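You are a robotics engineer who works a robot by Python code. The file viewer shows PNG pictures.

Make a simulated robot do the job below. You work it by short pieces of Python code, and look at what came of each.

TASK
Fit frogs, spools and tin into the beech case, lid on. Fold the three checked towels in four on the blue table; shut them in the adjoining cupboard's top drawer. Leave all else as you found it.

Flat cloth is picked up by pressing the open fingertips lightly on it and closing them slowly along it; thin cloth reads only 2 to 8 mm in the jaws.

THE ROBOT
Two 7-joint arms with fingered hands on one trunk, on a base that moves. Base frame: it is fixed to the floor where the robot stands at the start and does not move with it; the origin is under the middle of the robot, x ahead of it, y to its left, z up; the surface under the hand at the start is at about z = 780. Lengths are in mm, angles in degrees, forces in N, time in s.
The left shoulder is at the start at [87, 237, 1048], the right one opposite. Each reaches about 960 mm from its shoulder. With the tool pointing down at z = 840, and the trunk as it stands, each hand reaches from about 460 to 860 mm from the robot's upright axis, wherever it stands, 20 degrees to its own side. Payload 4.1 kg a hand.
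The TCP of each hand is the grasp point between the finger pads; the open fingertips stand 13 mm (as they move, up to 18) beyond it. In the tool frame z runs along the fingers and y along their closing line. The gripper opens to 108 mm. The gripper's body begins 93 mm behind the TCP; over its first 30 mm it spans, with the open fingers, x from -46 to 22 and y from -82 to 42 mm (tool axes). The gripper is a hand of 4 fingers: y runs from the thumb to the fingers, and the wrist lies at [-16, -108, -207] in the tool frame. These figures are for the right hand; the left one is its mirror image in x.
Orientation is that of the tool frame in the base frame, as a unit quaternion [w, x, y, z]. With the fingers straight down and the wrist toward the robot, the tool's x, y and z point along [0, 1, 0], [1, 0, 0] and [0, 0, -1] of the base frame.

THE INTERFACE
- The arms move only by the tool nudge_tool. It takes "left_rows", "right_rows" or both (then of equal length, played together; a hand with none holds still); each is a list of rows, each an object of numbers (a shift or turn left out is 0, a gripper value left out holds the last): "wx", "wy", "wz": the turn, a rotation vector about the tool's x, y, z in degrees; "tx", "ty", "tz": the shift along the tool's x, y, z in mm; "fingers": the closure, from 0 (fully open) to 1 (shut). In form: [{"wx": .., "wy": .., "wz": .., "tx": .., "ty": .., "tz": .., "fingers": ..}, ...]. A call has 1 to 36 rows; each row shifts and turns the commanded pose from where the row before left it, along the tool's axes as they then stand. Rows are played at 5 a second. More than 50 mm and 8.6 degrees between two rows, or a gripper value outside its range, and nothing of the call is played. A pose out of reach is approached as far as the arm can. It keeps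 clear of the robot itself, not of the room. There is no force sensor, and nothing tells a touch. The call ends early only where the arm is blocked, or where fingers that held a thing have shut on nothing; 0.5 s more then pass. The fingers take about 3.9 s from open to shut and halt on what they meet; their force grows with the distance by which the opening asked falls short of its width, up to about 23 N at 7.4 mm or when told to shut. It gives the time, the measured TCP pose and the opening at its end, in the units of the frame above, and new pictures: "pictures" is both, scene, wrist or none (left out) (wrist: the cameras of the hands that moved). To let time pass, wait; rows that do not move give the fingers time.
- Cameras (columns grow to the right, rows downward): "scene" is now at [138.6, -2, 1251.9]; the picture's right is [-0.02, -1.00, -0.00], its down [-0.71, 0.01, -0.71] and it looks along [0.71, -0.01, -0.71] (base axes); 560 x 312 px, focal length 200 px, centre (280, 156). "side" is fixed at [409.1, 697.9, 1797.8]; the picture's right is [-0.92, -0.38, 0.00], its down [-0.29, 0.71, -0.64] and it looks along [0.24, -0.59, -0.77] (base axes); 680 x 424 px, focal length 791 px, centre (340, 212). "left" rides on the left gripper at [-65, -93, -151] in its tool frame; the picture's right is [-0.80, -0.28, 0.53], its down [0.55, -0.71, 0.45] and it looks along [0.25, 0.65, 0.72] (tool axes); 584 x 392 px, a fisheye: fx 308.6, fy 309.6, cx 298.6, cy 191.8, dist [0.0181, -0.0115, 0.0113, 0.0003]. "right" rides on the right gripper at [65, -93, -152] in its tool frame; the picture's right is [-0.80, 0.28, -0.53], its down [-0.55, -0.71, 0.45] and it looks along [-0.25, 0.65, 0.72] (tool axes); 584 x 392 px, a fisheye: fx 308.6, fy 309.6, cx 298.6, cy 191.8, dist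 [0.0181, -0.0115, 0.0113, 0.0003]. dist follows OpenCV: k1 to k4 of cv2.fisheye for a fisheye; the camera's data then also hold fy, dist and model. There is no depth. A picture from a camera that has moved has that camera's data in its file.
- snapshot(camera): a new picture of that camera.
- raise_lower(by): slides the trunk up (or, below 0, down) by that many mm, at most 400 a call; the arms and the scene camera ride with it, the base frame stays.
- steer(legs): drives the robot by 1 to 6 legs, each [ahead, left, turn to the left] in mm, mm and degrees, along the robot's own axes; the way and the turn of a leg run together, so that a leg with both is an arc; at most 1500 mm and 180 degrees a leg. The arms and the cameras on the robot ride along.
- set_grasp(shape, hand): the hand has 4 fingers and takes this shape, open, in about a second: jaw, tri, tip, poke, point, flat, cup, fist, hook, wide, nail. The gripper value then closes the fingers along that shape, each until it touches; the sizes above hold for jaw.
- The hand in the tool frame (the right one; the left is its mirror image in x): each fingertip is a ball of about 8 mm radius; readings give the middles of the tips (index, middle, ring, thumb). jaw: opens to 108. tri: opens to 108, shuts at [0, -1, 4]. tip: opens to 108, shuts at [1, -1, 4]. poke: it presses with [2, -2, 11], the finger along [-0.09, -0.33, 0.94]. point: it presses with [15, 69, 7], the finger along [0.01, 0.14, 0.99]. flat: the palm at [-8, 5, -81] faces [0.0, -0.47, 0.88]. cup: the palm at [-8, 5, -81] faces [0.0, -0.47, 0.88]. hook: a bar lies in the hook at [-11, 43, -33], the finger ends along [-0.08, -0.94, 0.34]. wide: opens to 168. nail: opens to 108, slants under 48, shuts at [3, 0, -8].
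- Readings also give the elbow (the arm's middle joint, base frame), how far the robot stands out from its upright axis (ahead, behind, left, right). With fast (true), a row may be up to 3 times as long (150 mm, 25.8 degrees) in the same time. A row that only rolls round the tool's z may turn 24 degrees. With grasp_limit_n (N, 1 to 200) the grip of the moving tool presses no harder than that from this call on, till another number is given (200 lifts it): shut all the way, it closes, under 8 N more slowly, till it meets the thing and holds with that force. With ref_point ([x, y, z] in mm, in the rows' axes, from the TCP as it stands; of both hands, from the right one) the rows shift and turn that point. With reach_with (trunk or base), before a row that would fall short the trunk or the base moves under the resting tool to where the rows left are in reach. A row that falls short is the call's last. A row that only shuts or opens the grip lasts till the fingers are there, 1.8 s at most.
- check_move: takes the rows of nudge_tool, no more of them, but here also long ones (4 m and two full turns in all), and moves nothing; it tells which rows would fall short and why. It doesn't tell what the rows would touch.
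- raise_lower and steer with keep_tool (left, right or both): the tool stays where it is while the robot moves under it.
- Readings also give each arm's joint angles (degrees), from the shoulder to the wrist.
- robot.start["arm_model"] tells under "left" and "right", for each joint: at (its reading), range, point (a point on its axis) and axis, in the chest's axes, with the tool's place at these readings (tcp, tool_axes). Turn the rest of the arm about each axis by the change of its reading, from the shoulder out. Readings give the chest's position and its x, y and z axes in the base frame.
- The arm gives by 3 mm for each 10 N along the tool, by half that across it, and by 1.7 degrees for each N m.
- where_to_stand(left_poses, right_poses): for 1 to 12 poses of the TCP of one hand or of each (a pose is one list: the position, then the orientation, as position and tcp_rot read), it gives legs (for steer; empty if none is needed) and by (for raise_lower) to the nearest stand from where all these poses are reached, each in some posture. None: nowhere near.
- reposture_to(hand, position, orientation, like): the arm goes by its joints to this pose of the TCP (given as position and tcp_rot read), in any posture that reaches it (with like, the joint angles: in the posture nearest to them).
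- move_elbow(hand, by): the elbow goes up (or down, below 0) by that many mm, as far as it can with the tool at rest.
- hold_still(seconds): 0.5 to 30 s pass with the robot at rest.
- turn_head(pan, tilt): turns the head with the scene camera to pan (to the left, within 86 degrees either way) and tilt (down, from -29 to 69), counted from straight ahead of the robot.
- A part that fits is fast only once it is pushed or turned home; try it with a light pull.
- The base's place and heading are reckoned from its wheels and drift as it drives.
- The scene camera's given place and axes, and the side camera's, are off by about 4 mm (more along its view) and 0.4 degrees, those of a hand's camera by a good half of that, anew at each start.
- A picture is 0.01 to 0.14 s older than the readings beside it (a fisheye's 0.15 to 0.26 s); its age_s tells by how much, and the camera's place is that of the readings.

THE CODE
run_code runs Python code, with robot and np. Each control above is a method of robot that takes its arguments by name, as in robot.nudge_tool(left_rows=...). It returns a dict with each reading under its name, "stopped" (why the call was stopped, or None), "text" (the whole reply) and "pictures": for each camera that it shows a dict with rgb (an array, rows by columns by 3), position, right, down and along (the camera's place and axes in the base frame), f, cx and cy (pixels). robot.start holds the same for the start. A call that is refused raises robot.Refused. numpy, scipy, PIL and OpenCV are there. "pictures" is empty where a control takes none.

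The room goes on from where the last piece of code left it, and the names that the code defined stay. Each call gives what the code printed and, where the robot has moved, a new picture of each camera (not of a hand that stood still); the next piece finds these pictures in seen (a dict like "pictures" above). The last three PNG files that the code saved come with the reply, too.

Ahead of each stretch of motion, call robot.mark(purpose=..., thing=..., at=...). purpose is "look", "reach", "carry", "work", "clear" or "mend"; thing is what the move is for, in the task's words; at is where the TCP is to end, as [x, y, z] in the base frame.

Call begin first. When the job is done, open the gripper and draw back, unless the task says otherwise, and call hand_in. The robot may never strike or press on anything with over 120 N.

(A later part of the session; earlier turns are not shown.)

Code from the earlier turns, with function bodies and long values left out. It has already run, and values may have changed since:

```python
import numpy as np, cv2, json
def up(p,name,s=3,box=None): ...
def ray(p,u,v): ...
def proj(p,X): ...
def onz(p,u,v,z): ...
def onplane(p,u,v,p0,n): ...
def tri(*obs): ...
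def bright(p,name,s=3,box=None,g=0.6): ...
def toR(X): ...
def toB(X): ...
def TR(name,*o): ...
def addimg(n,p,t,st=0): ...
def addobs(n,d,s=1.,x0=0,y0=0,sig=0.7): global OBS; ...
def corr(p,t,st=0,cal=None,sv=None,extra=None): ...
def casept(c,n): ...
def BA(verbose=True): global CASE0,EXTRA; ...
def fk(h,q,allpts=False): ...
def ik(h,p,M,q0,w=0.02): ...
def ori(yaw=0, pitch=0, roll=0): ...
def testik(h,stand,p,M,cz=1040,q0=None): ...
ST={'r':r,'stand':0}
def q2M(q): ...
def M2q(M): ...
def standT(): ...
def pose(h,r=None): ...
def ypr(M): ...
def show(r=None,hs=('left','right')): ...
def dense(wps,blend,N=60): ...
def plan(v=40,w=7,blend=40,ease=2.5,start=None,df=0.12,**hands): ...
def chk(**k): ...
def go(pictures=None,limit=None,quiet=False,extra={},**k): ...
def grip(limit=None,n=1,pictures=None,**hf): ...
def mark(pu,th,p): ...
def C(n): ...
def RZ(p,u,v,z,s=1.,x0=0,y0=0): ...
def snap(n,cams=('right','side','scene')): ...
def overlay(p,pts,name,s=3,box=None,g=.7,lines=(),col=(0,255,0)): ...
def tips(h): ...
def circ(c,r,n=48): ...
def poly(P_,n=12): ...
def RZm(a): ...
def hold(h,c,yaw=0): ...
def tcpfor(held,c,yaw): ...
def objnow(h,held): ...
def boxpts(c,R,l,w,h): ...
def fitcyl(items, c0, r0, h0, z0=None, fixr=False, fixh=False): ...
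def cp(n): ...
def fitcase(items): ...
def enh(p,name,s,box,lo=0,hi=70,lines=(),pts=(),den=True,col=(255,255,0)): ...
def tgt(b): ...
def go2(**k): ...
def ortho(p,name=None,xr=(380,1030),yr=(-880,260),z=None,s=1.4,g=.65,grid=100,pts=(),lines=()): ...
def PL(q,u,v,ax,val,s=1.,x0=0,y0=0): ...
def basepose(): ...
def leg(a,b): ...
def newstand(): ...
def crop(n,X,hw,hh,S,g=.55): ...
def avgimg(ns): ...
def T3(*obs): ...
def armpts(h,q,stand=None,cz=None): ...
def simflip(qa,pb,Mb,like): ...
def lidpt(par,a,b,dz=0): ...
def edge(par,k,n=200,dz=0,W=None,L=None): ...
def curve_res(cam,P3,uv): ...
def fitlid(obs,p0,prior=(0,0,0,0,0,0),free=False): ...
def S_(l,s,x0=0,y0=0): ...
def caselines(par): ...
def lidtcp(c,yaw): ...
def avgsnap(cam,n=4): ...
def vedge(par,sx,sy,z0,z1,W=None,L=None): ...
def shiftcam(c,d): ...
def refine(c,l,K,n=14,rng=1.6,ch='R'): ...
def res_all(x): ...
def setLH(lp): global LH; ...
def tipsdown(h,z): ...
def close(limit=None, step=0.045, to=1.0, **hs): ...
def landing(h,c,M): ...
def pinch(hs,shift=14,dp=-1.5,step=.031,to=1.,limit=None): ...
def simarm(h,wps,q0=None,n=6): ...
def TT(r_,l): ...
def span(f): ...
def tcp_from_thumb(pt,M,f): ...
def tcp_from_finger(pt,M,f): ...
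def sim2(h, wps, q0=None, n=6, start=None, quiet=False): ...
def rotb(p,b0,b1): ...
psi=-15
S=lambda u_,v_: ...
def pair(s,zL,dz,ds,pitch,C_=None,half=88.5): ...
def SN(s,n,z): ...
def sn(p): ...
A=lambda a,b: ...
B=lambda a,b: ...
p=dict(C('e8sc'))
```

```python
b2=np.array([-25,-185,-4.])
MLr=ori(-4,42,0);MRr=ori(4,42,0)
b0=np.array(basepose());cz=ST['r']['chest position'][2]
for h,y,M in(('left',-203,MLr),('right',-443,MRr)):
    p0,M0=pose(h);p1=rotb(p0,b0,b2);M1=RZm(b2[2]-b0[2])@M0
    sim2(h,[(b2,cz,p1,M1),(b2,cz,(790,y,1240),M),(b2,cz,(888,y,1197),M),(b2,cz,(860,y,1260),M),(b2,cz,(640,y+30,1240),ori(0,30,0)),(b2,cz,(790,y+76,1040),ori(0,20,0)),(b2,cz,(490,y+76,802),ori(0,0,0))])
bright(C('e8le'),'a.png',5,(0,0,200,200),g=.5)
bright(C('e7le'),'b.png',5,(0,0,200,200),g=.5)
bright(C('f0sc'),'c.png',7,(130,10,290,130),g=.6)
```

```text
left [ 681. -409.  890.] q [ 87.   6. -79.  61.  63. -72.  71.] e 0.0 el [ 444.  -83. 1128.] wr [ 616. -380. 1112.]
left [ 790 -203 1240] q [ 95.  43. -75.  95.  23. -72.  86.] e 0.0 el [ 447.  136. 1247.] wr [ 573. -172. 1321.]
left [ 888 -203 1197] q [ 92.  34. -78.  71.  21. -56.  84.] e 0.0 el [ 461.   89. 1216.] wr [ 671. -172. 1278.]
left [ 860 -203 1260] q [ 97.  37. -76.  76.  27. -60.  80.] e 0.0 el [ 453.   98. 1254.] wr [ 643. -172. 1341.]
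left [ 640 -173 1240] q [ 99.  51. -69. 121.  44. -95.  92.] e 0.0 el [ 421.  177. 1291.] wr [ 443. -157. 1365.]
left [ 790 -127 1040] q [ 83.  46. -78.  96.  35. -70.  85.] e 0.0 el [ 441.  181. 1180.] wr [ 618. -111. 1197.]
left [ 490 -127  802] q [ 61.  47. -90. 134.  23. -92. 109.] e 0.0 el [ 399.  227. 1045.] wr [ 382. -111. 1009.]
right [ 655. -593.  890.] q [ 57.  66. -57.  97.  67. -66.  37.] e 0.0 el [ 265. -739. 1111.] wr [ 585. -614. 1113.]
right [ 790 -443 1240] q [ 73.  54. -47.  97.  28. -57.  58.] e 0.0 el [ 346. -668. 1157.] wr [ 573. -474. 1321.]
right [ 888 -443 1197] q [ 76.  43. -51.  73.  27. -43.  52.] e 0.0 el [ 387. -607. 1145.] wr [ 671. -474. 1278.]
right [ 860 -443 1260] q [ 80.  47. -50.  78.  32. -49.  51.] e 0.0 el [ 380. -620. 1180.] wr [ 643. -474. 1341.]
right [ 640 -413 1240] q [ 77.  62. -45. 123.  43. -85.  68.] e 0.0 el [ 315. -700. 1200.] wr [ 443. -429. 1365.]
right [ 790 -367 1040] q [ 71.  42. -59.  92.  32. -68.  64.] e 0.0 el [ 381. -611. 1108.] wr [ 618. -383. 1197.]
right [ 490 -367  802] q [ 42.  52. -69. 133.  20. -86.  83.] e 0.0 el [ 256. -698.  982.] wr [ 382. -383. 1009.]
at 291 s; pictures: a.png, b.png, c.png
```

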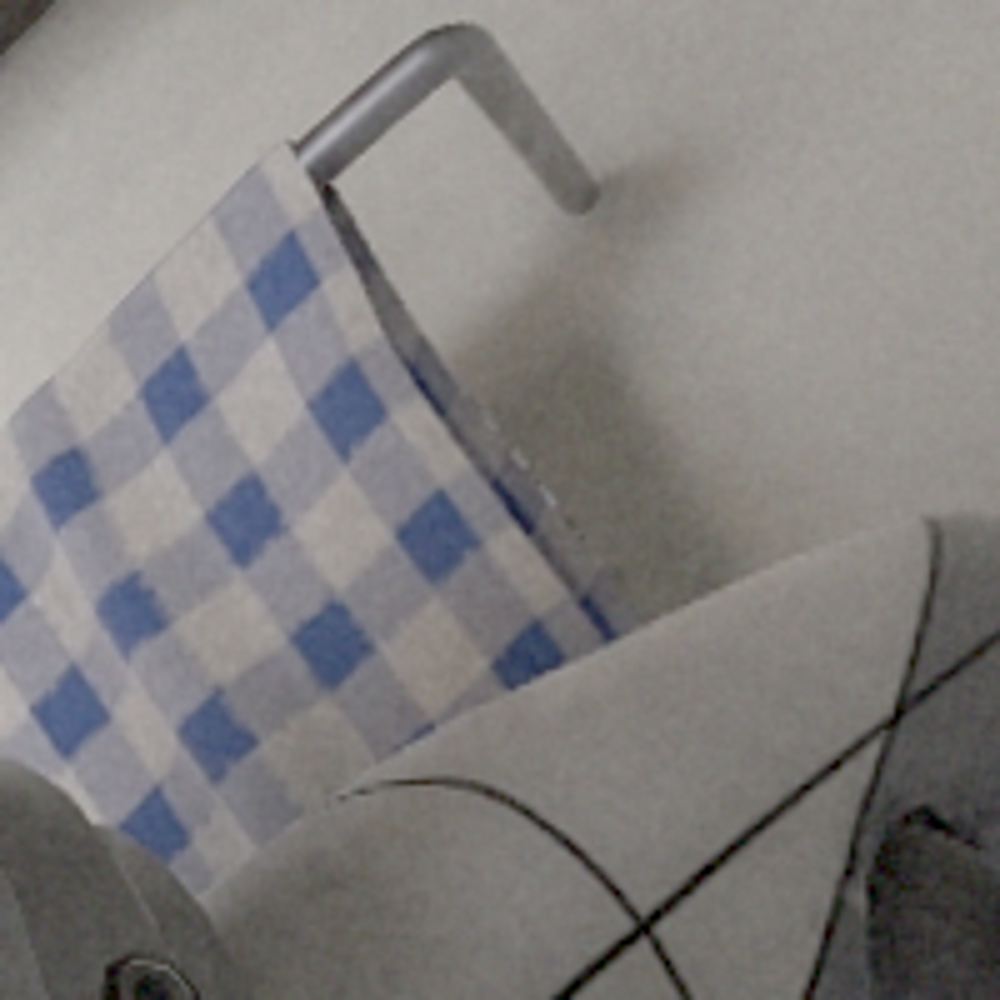

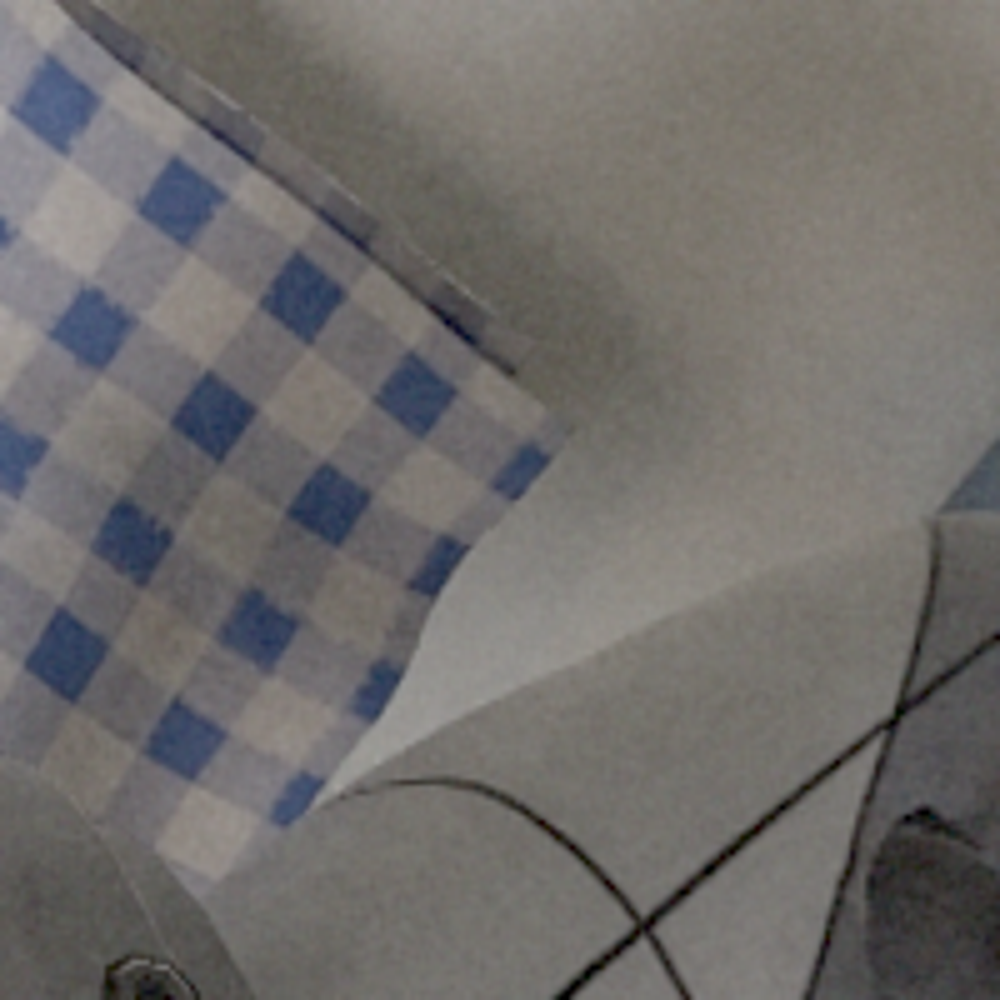

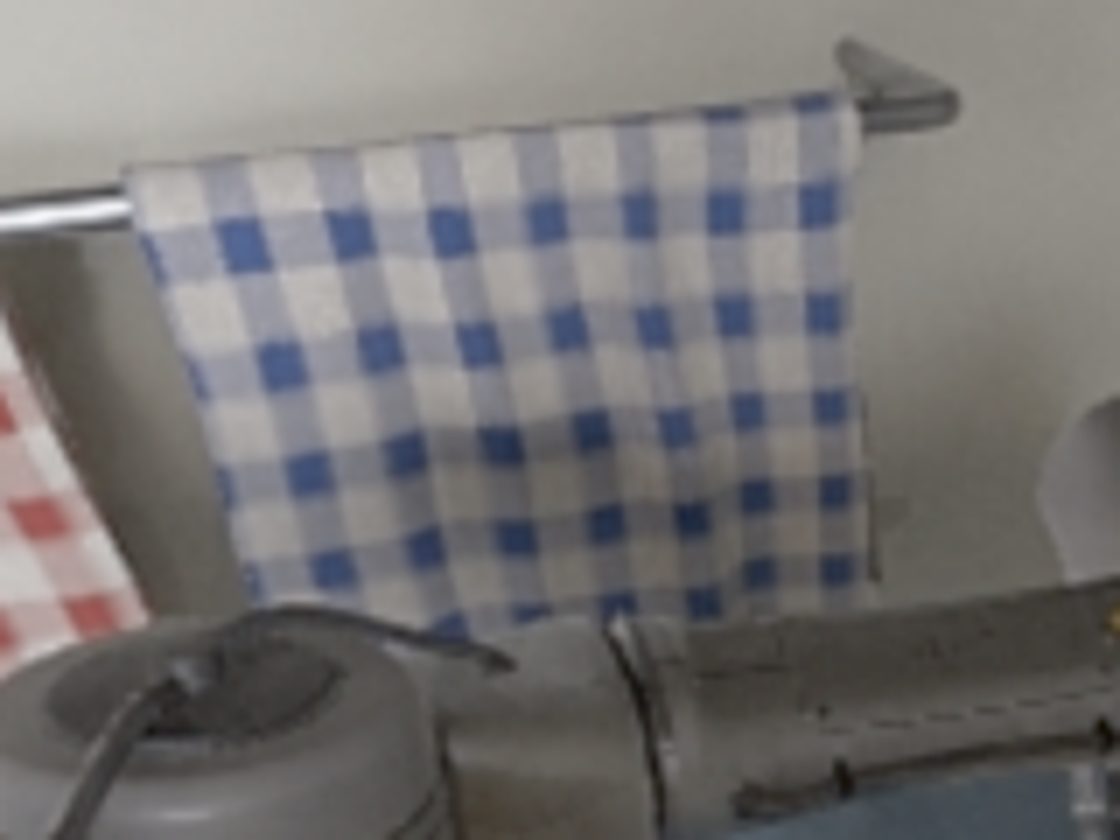

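```python
mark('reach','blue checked towel',(885,-443,1200))
r=robot.steer(legs=[leg(basepose(),b2)]);ST['r']=r;newstand();print(basepose())
go2(left=[((700,-330,1020),ori(-8,5,0)),((775,-204,1250),MLr,.6)],right=[((690,-540,1020),ori(4,5,0)),((775,-443,1250),MRr,.6)],v=42,blend=120)
snap('g0',cams=('scene','left','right','side'))
bright(C('g0le'),'a.png',2,g=.55)
bright(C('g0ri'),'b.png',2,g=.55)
bright(C('g0sc'),'c.png',2,g=.6)
```

```text
[ -24.7 -186.    -3.9]
left [ 775.4 -203.2 1250.4] ypr [-3.9 41.9 -0.1] w 43.5 q [ 96.4  44.1 -74.5  98.3  25.  -74.6  86.3] elb [ 441.9  143.  1260. ]
right [ 774.9 -442.7 1249.9] ypr [ 3.9 41.8 -0.1] w 43.8 q [ 73.8  56.3 -46.3 101.1  29.5 -59.7  58.6] elb [ 338.4 -677.5 1166. ]
t 295.7 stopped None chest [ -19.6 -184.6 1147.2]
at 296 s; pictures: scene, right, left, side, a.png, b.png, c.png
```

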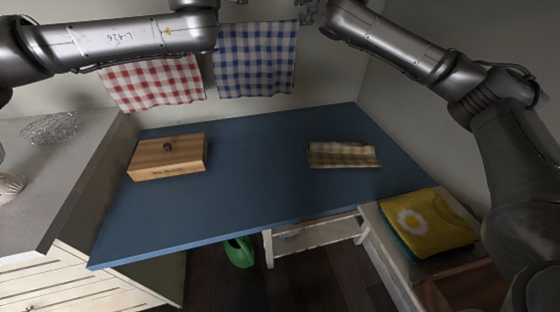

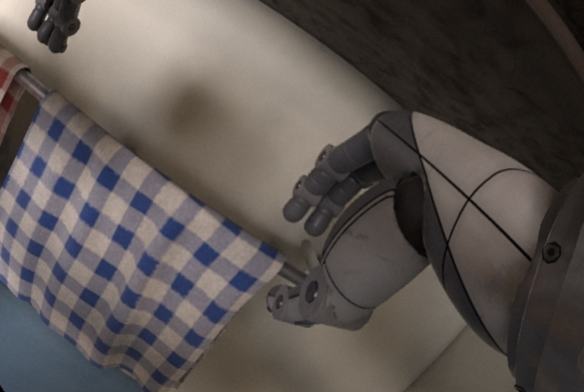

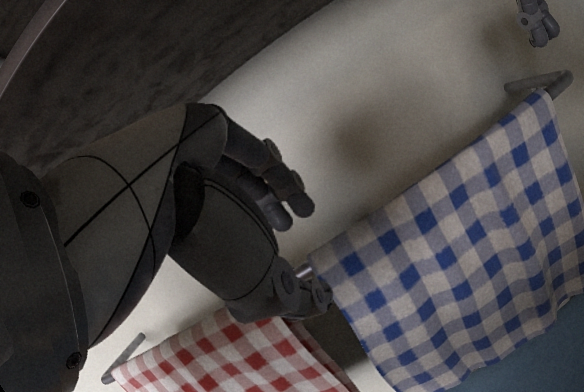

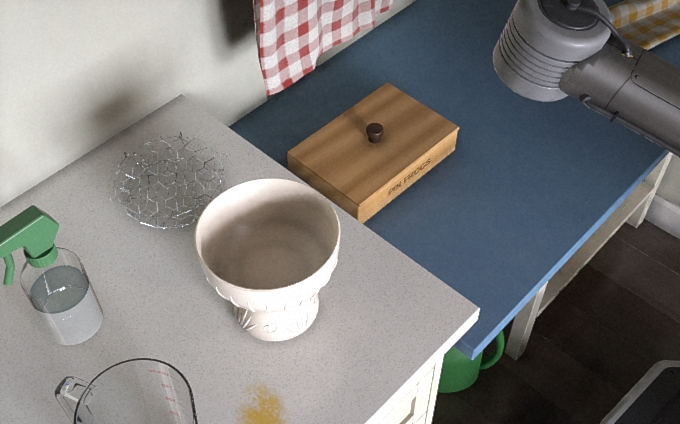

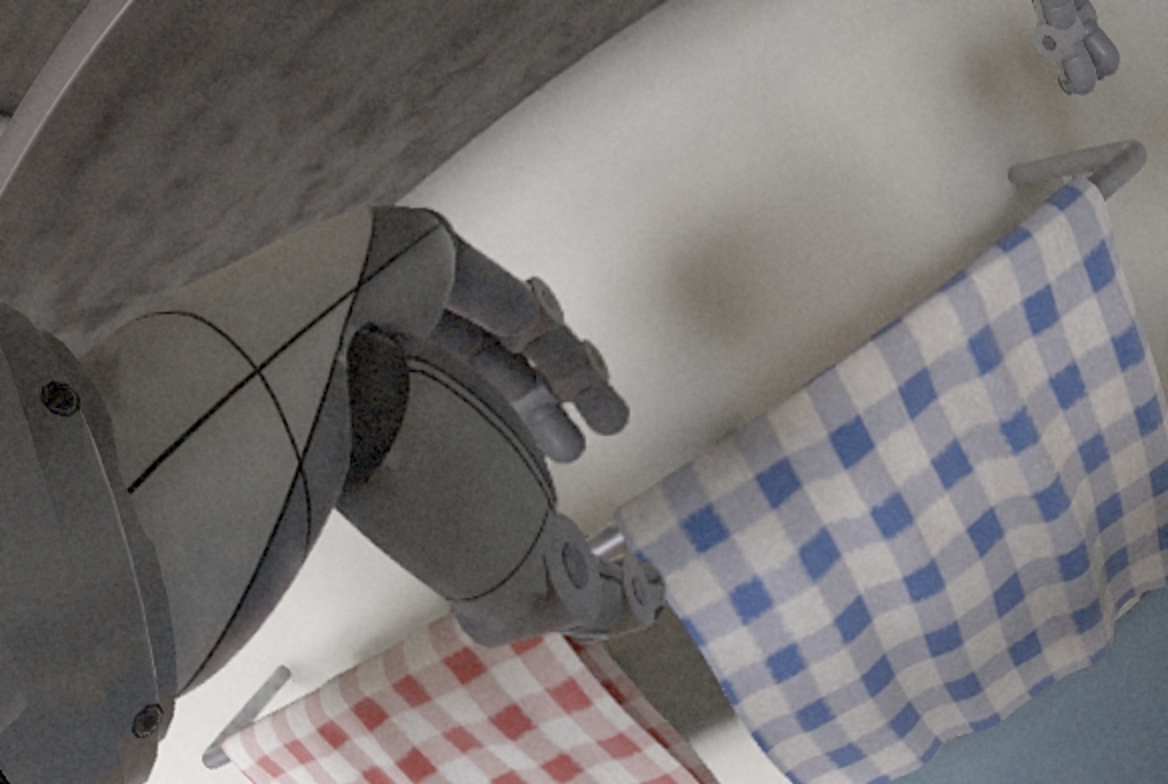

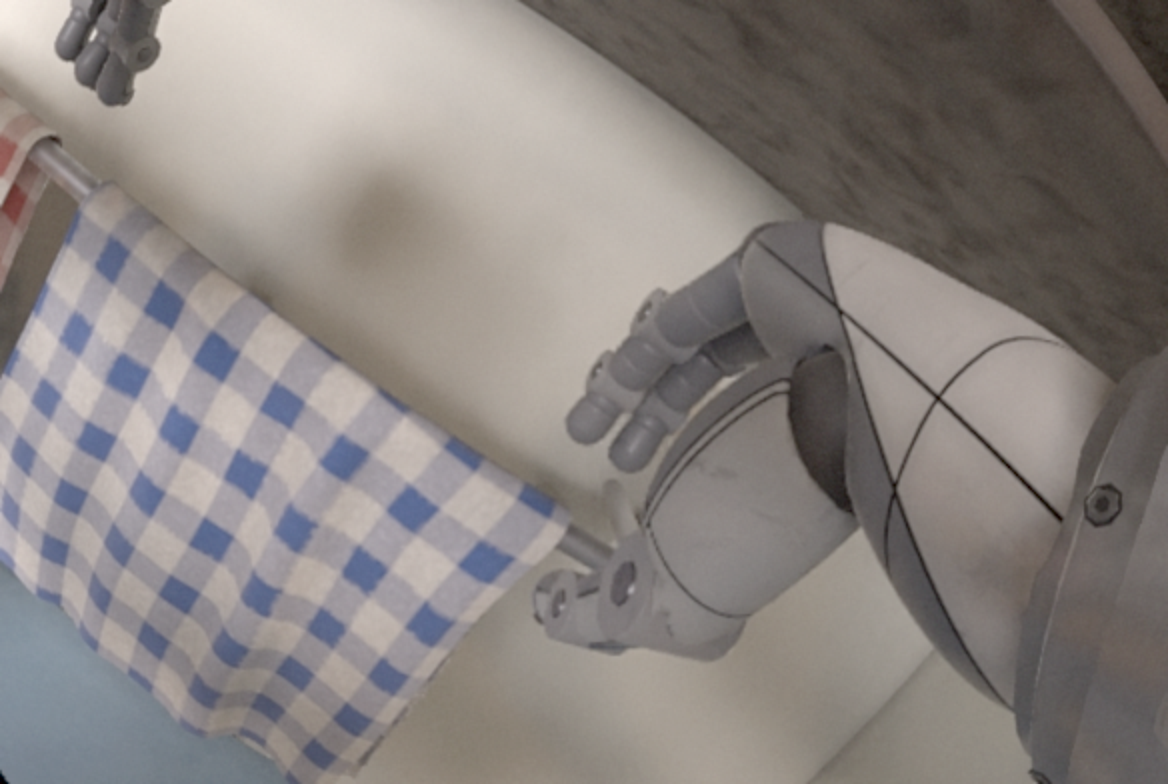

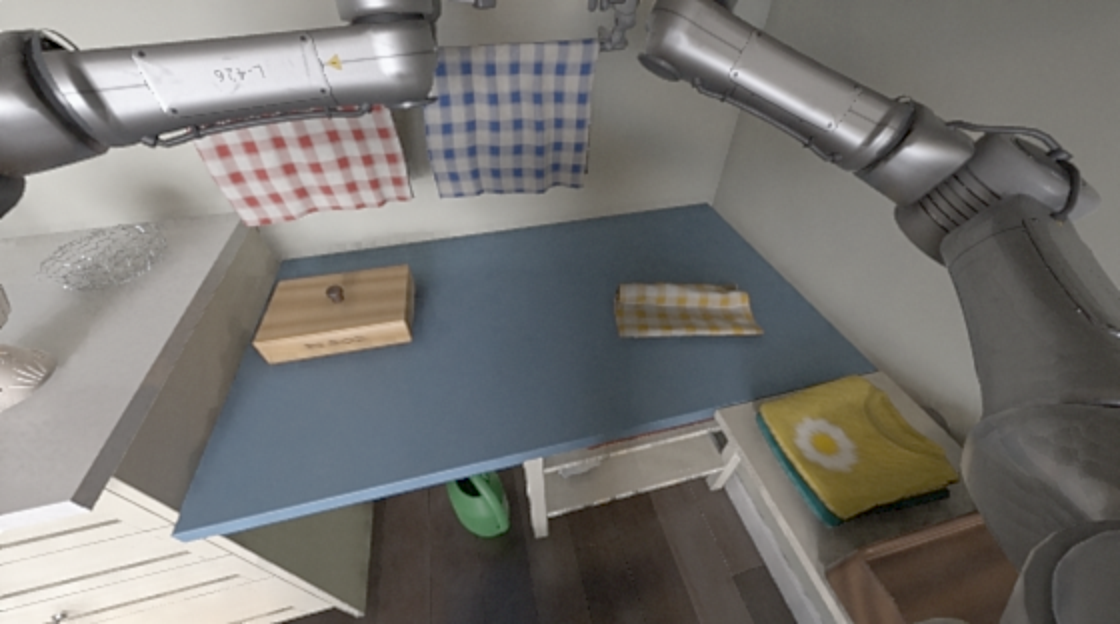

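```python
L_=lambda a,b:('g0le',a,b,2,0,0);R_=lambda a,b:('g0ri',a,b,2,0,0)
for a,b in zip([(705,528),(778,482),(852,435),(918,393),(983,352),(1042,308),(1098,265),(1068,197),(1015,240)],[(110,258),(163,305),(216,355),(282,405),(344,457),(414,510),(484,562),(537,500),(463,455)]):
    print(T3(L_(*a),R_(*b)))
print('ends',T3(L_(1095,190),R_(565,540)),T3(L_(622,540),R_(90,193)))
def railline(x,z,r=0): return [[x,y,z] for y in np.arange(-560,260,4)]
overlay(C('g0ri'),[],'a.png',6,(0,40,130,140),lines=[railline(885,1200)])
overlay(C('g0ri'),[],'b.png',6,(220,210,340,310),lines=[railline(885,1200)])
overlay(C('g0le'),[],'c.png',6,(470,50,584,150),lines=[railline(885,1200)],g=.55)
```

```text
(array([ 857.6, -210.6, 1191.2]), [2.0, 2.0])
(array([ 860.6, -249.4, 1189.1]), [2.3, 2.3])
(array([ 856.4, -288.6, 1188.7]), [3.0, 3.0])
(array([ 863.9, -326.3, 1184.4]), [2.0, 2.0])
(array([ 861.6, -364. , 1182.1]), [1.9, 1.9])
(array([ 861.6, -403.9, 1180.2]), [2.4, 2.4])
(array([ 856.7, -443.4, 1179.8]), [3.0, 3.0])
(array([ 861.5, -447.4, 1216.4]), [1.8, 1.8])
(array([ 864.2, -408.6, 1214.8]), [2.4, 2.4])
ends (array([ 867.1, -470.7, 1206.9]), [3.4, 3.4]) (array([ 865.4, -173.9, 1206.1]), [0.8, 0.8])
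at 296 s; pictures: a.png, b.png, c.png
```

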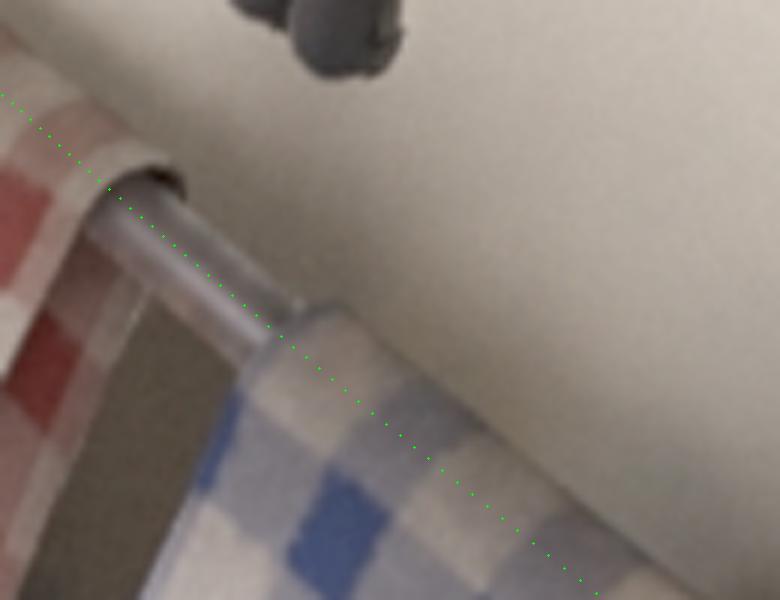

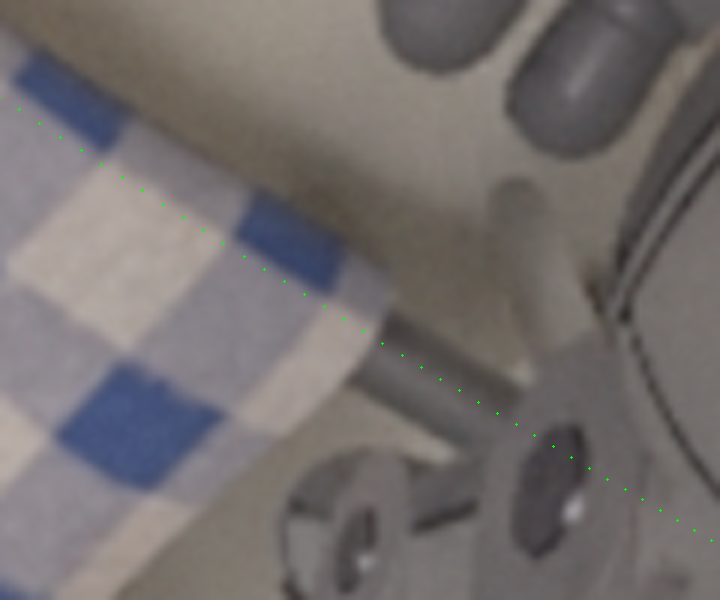

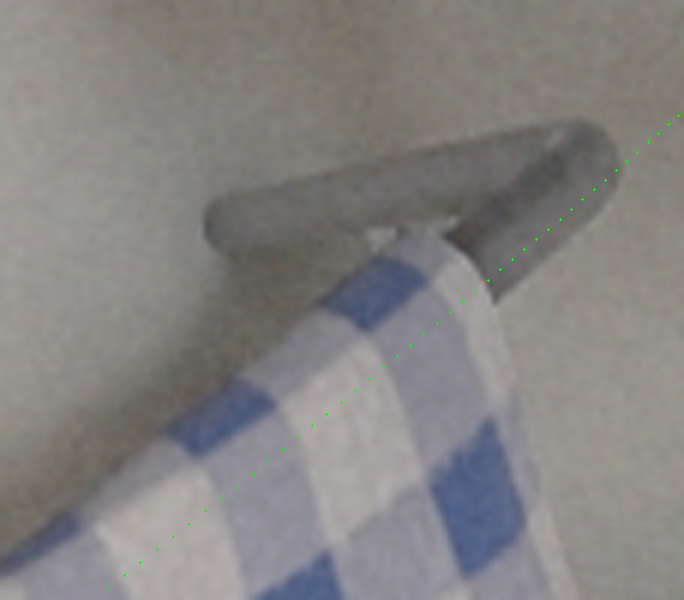

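```python
MLr=ori(-2,42,0);MRr=ori(2,42,0)
zt=ori(0,42,0)[:,2]
cL=np.array([869,-209,1206.]);cR=np.array([869,-436,1206.])
go2(left=[(cL-34*zt,MLr,.6)],right=[(cR-34*zt,MRr,.6)],v=22)
snap('g1',cams=('scene','left','right','side'))
overlay(C('g1le'),[],'a.png',3,(220,0,584,392),lines=[railline(869,1206)],g=.55)
overlay(C('g1ri'),[],'b.png',3,(0,0,364,392),lines=[railline(869,1206)],g=.6)
```

```text
left [ 845.7 -208.8 1231.1] ypr [-2.1 42.1 -0.1] w 43.2 q [ 95.9  37.8 -77.1  82.   23.2 -65.8  84.9] elb [ 453.9  104.8 1245. ]
right [ 845.9 -435.7 1232.1] ypr [ 2.4 42.3 -0.2] w 43.8 q [ 76.7  48.3 -49.7  85.4  25.9 -52.7  56.8] elb [ 371.6 -632.1 1160. ]
t 297.2 stopped None chest [ -19.1 -184.4 1147.1]
at 297 s; pictures: scene, right, left, side, a.png, b.png
```

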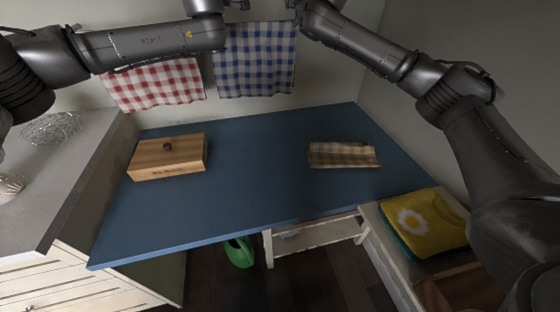

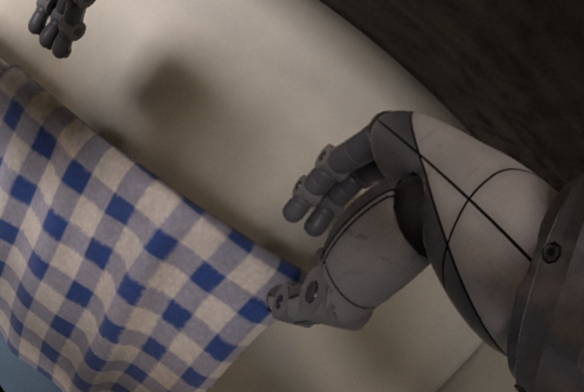

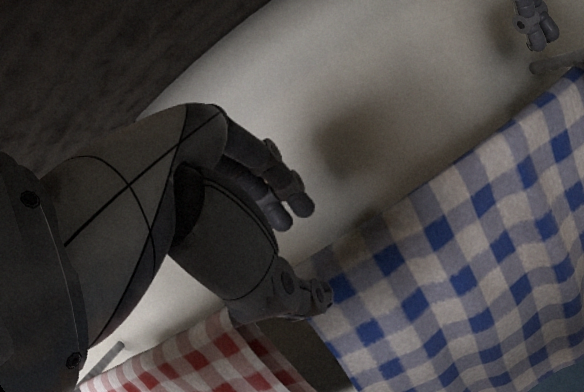

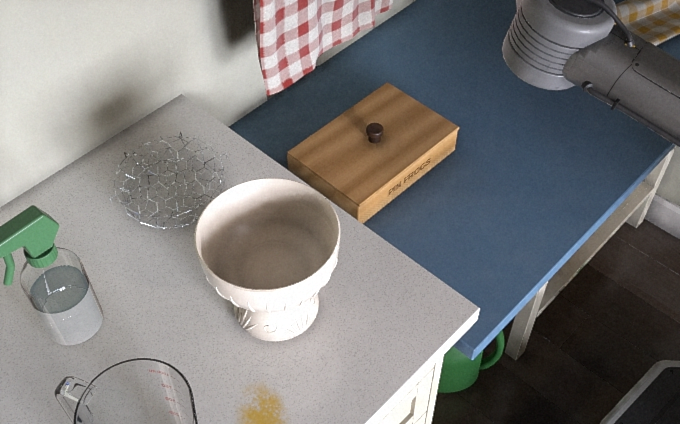

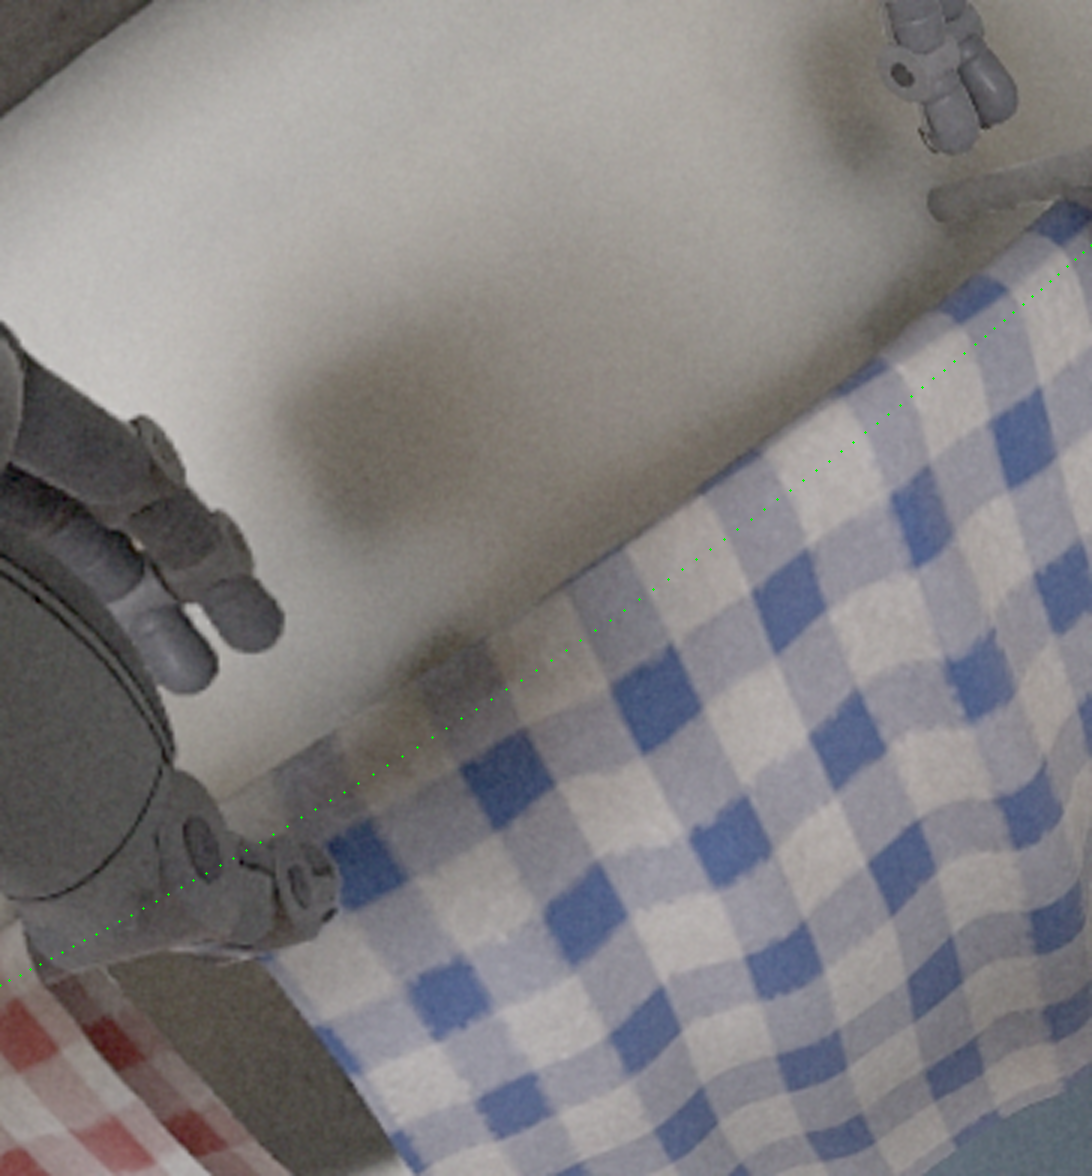

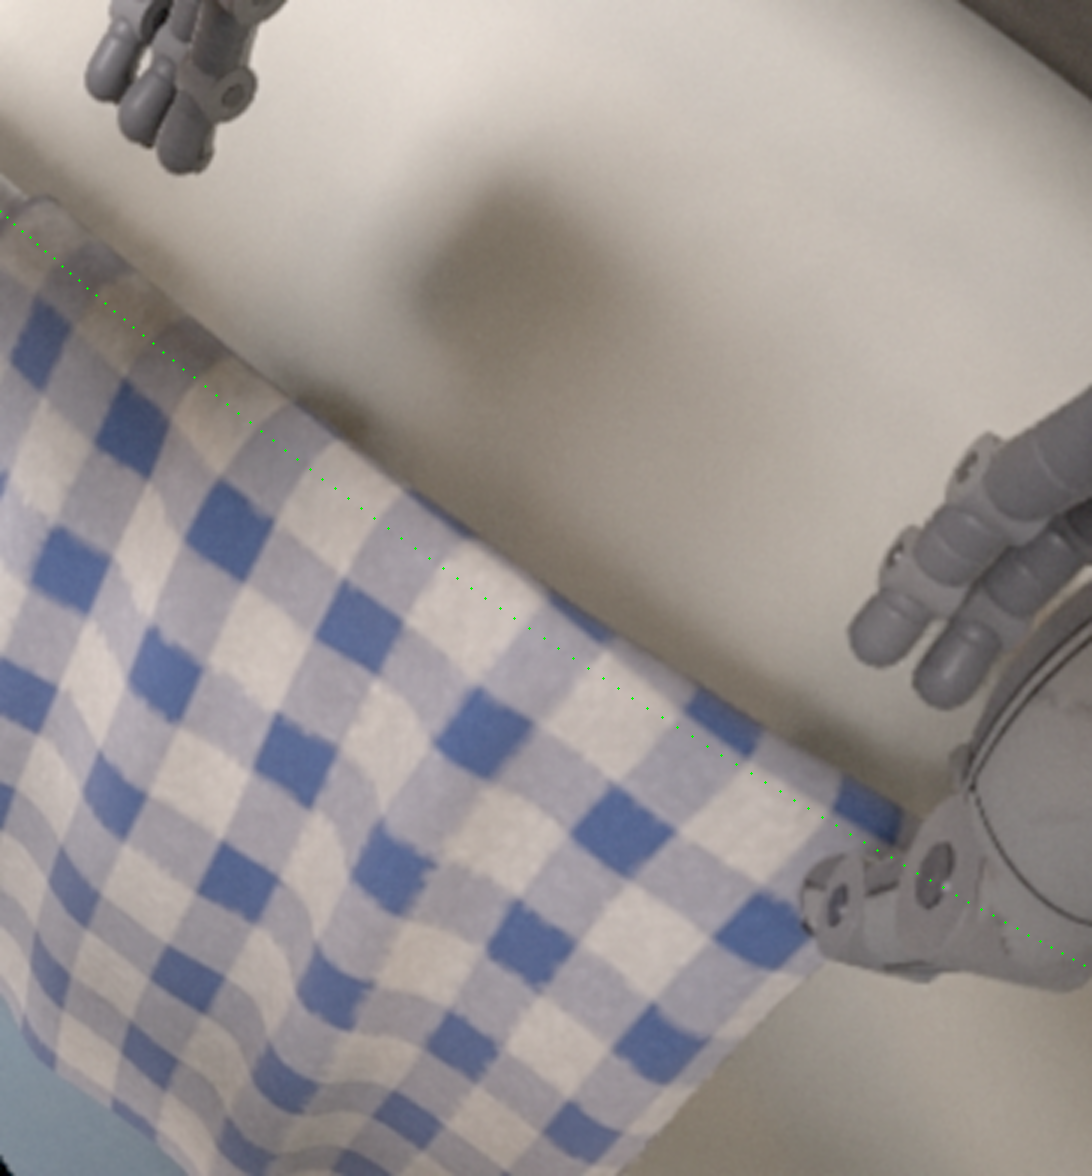

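```python
L1_=lambda a,b:('g1le',a,b,3,220,0);R1_=lambda a,b:('g1ri',a,b,3,0,0)
l0=[(705,528),(778,482),(852,435),(918,393),(983,352),(1042,308),(1068,197),(1015,240)];r0=[(110,258),(163,305),(216,355),(282,405),(344,457),(414,510),(537,500),(463,455)]
l1=[(366,863),(508,779),(656,699),(790,603),(920,517),(1025,438),(1065,221),(973,298)];r1=[(40,345),(131,427),(230,528),(360,626),(484,733),(624,832),(868,808),(725,722)]
for a,b,c,d in zip(l0,r0,l1,r1):
    print(T3(L1_(*c),R1_(*d))[0],'| L',T3(L_(*a),L1_(*c))[0],'| R',T3(R_(*b),R1_(*d))[0],'| all',T3(L_(*a),R_(*b),L1_(*c),R1_(*d)))
print(T3(L_(1098,265),R_(484,562),R1_(768,932)))
# silhouette of the cloth top
for n,uv,s,x0 in(('g1ri',[(190,318),(410,488),(560,590),(760,725)],3,0),('g1le',[(330,732),(620,548),(880,362)],3,220),('g0ri',[(185,243),(340,362),(485,457)],2,0),('g0le',[(690,462),(870,342),(1000,243)],2,0)):
    print(n,[PL(C(n),a,b,0,872,s,x0,0).round(1).tolist() for a,b in uv], toR(C(n)['position']).round())
```

```text
[ 860.  -212.5 1190.8] | L [ 874.8 -207.9 1185.4] | R [ 879.8 -194.6 1179.8] | all (array([ 860.1, -211. , 1190.4]), [1.9, 2.8, 1.8, 1.2])
[ 861.4 -249.8 1189.9] | L [ 862.4 -249.5 1190.6] | R [ 871.7 -242.8 1182.9] | all (array([ 861.3, -249.5, 1189.3]), [1.8, 2.8, 1.3, 0.4])
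[ 861.7 -287.2 1186.1] | L [ 818.6 -283.2 1208.4] | R [ 879.3 -278.9 1175.7] | all (array([ 859.2, -287.9, 1187.5]), [3.2, 3.0, 1.3, 1.0])
[ 865.6 -326.1 1184.5] | L [ 861.1 -325.  1187.6] | R [ 902.7 -316.4 1164.9] | all (array([ 864.9, -326.2, 1184.3]), [1.7, 2.5, 1.1, 0.2])
[ 860.9 -363.9 1183.3] | L [ 858.1 -362.2 1185.8] | R [ 886.1 -361.8 1168.9] | all (array([ 861.3, -364. , 1182.6]), [1.5, 2.3, 1.4, 0.6])
[ 862.6 -402.5 1180.4] | L [ 870.4 -408.  1178.1] | R [ 888.6 -405.7 1165.2] | all (array([ 862.7, -403.4, 1180. ]), [2.2, 2.8, 1.4, 1.0])
[ 862.9 -445.2 1216.9] | L [ 878.3 -459.2 1212.8] | R [ 882.2 -452.1 1208.6] | all (array([ 863.6, -447. , 1216.2]), [2.0, 2.4, 1.5, 1.5])
[ 865.4 -407.5 1215.6] | L [ 875.8 -414.8 1213.4] | R [ 882.3 -410.1 1207.5] | all (array([ 865.3, -408.2, 1215. ]), [1.9, 3.0, 1.8, 0.8])
(array([ 855.8, -442.7, 1179.9]), [3.3, 2.8, 0.8])
g1ri [[872.0, -244.8, 1216.0], [872.0, -319.0, 1215.8], [872.0, -361.0, 1216.6], [872.0, -415.6, 1216.2]] [ 672. -378. 1281.]
g1le [[872.0, -221.0, 1219.4], [872.0, -298.7, 1217.6], [872.0, -378.0, 1216.5]] [ 673. -268. 1281.]
g0ri [[872.0, -238.1, 1214.1], [872.0, -338.2, 1212.9], [872.0, -418.2, 1214.8]] [ 600. -390. 1300.]
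g0le [[872.0, -220.5, 1219.1], [872.0, -320.1, 1217.5], [872.0, -404.0, 1218.2]] [ 601. -257. 1301.]
at 297 s; pictures: none, as the robot has not moved
```

```python
cL=np.array([873,-208,1205.]);cR=np.array([873,-437,1205.])
go2(left=[(cL+9*zt,MLr,.66)],right=[(cR+9*zt,MRr,.66)],v=12,ease=1.5)
close(limit=8,step=.04,left=1,right=1)
snap('g2',cams=('scene','left','right'))
bright(C('g2le'),'a.png',3,(220,0,584,392),g=.55)
bright(C('g2ri'),'b.png',3,(0,0,364,392),g=.6)
```

```text
left [ 878.7 -208.  1198.4] ypr [-1.8 42.   0.2] w 38.7 q [ 93.4  34.4 -77.8  74.2  20.4 -60.8  85.2] elb [ 460.2   87.9 1221. ]
right [ 879.2 -436.5 1198.1] ypr [ 1.9 42.2 -0. ] w 38.1 q [ 75.6  44.1 -50.5  77.4  23.  -47.6  56.4] elb [ 384.2 -611.4 1143. ]
t 299.0 stopped None chest [ -19.1 -184.5 1147.1]
left w 19.2 [[-9.4, 16.8, 3.3], [9.8, 18.0, 3.9], [28.6, 17.1, 1.4], [-0.3, -14.5, 2.6]] [ 879.3 -207.9 1198.8] None 302.3
right w 18.2 [[9.5, 16.9, 3.6], [-9.0, 16.8, 4.0], [-27.3, -5.2, -71.0], [0.1, -15.0, 3.0]] [ 879.2 -436.9 1198.5] None 302.3
at 302 s; pictures: scene, right, left, side, a.png, b.png
```

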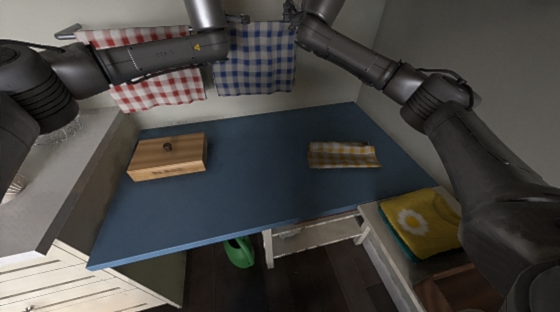

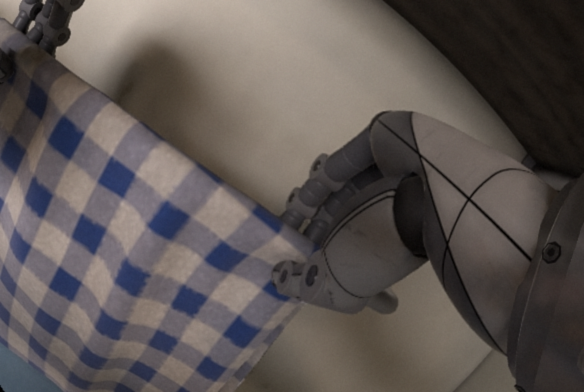

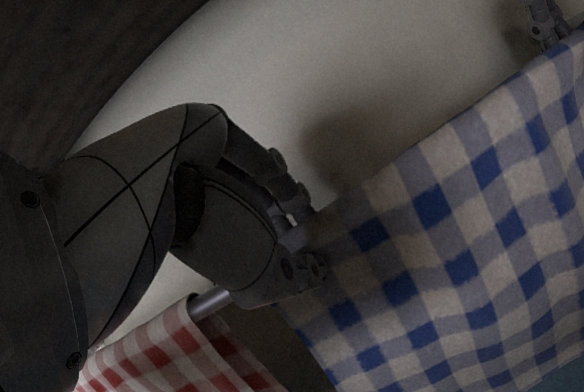

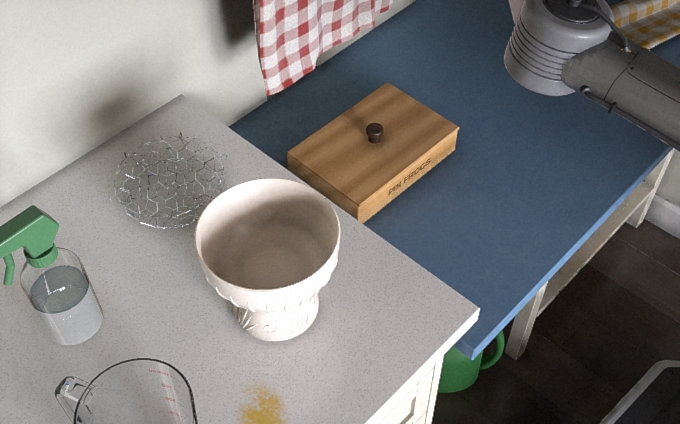

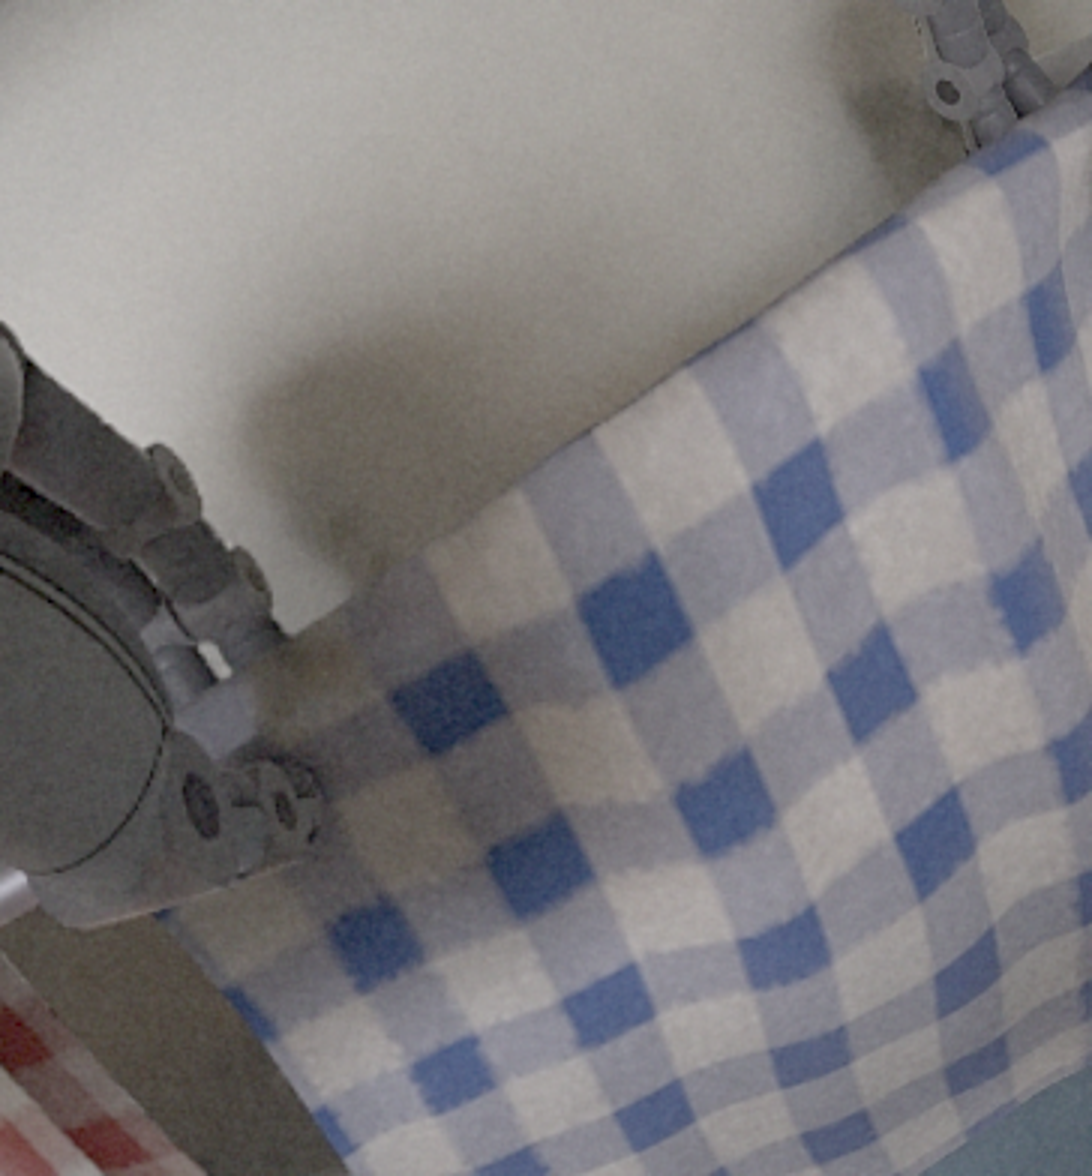

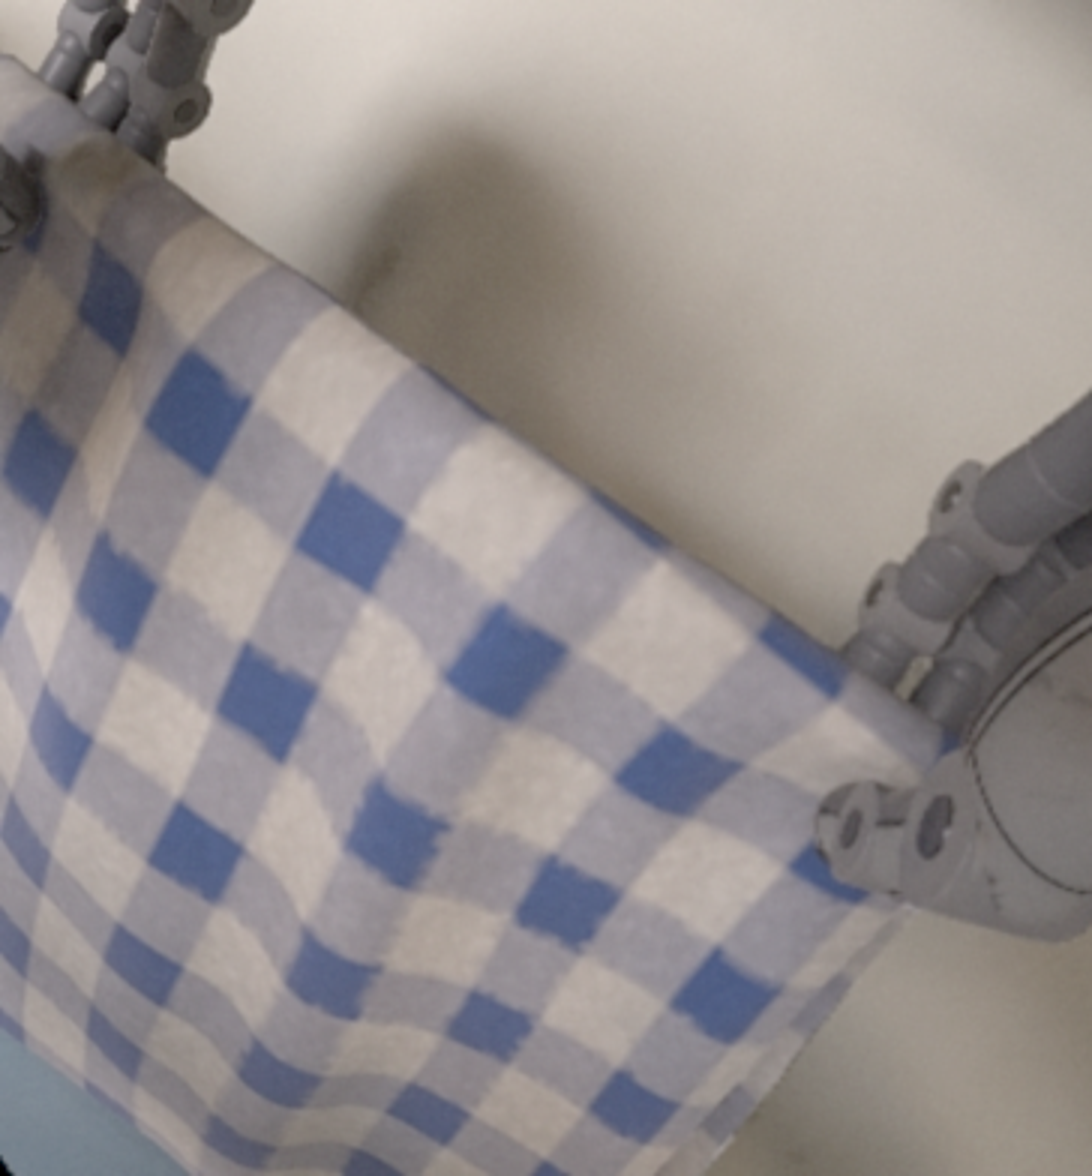

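```python
mark('carry','blue checked towel',(640,-413,1240))
def rowsz(n,dz,**k): return [dict(tz=dz,fingers=1.,**k) for _ in range(n)]
r=robot.nudge_tool(left_rows=rowsz(6,-2.3),right_rows=rowsz(6,-2.3));ST['r']=r
for h in('left','right'): print(h,pose(h)[0],r[h+'_grip_width'],r[h+'_fingertips'],r['stopped'])
snap('g3',cams=('left','right'))
bright(C('g3le'),'a.png',3,(220,0,584,392),g=.55)
bright(C('g3ri'),'b.png',3,(0,0,364,392),g=.6)
```

```text
left [ 869.  -208.8 1209.6] 17.0 [[-7.5, 13.5, 2.7], [10.5, 14.4, 2.7], [27.9, 11.0, 0.0], [-1.7, -6.9, 0.5]] None
right [ 869.1 -437.5 1210. ] 15.4 [[8.2, 12.0, 2.6], [-10.2, 13.0, 2.3], [-27.3, -5.2, -71.0], [1.1, -7.5, 1.0]] None
at 304 s; pictures: scene, right, left, side, a.png, b.png
```

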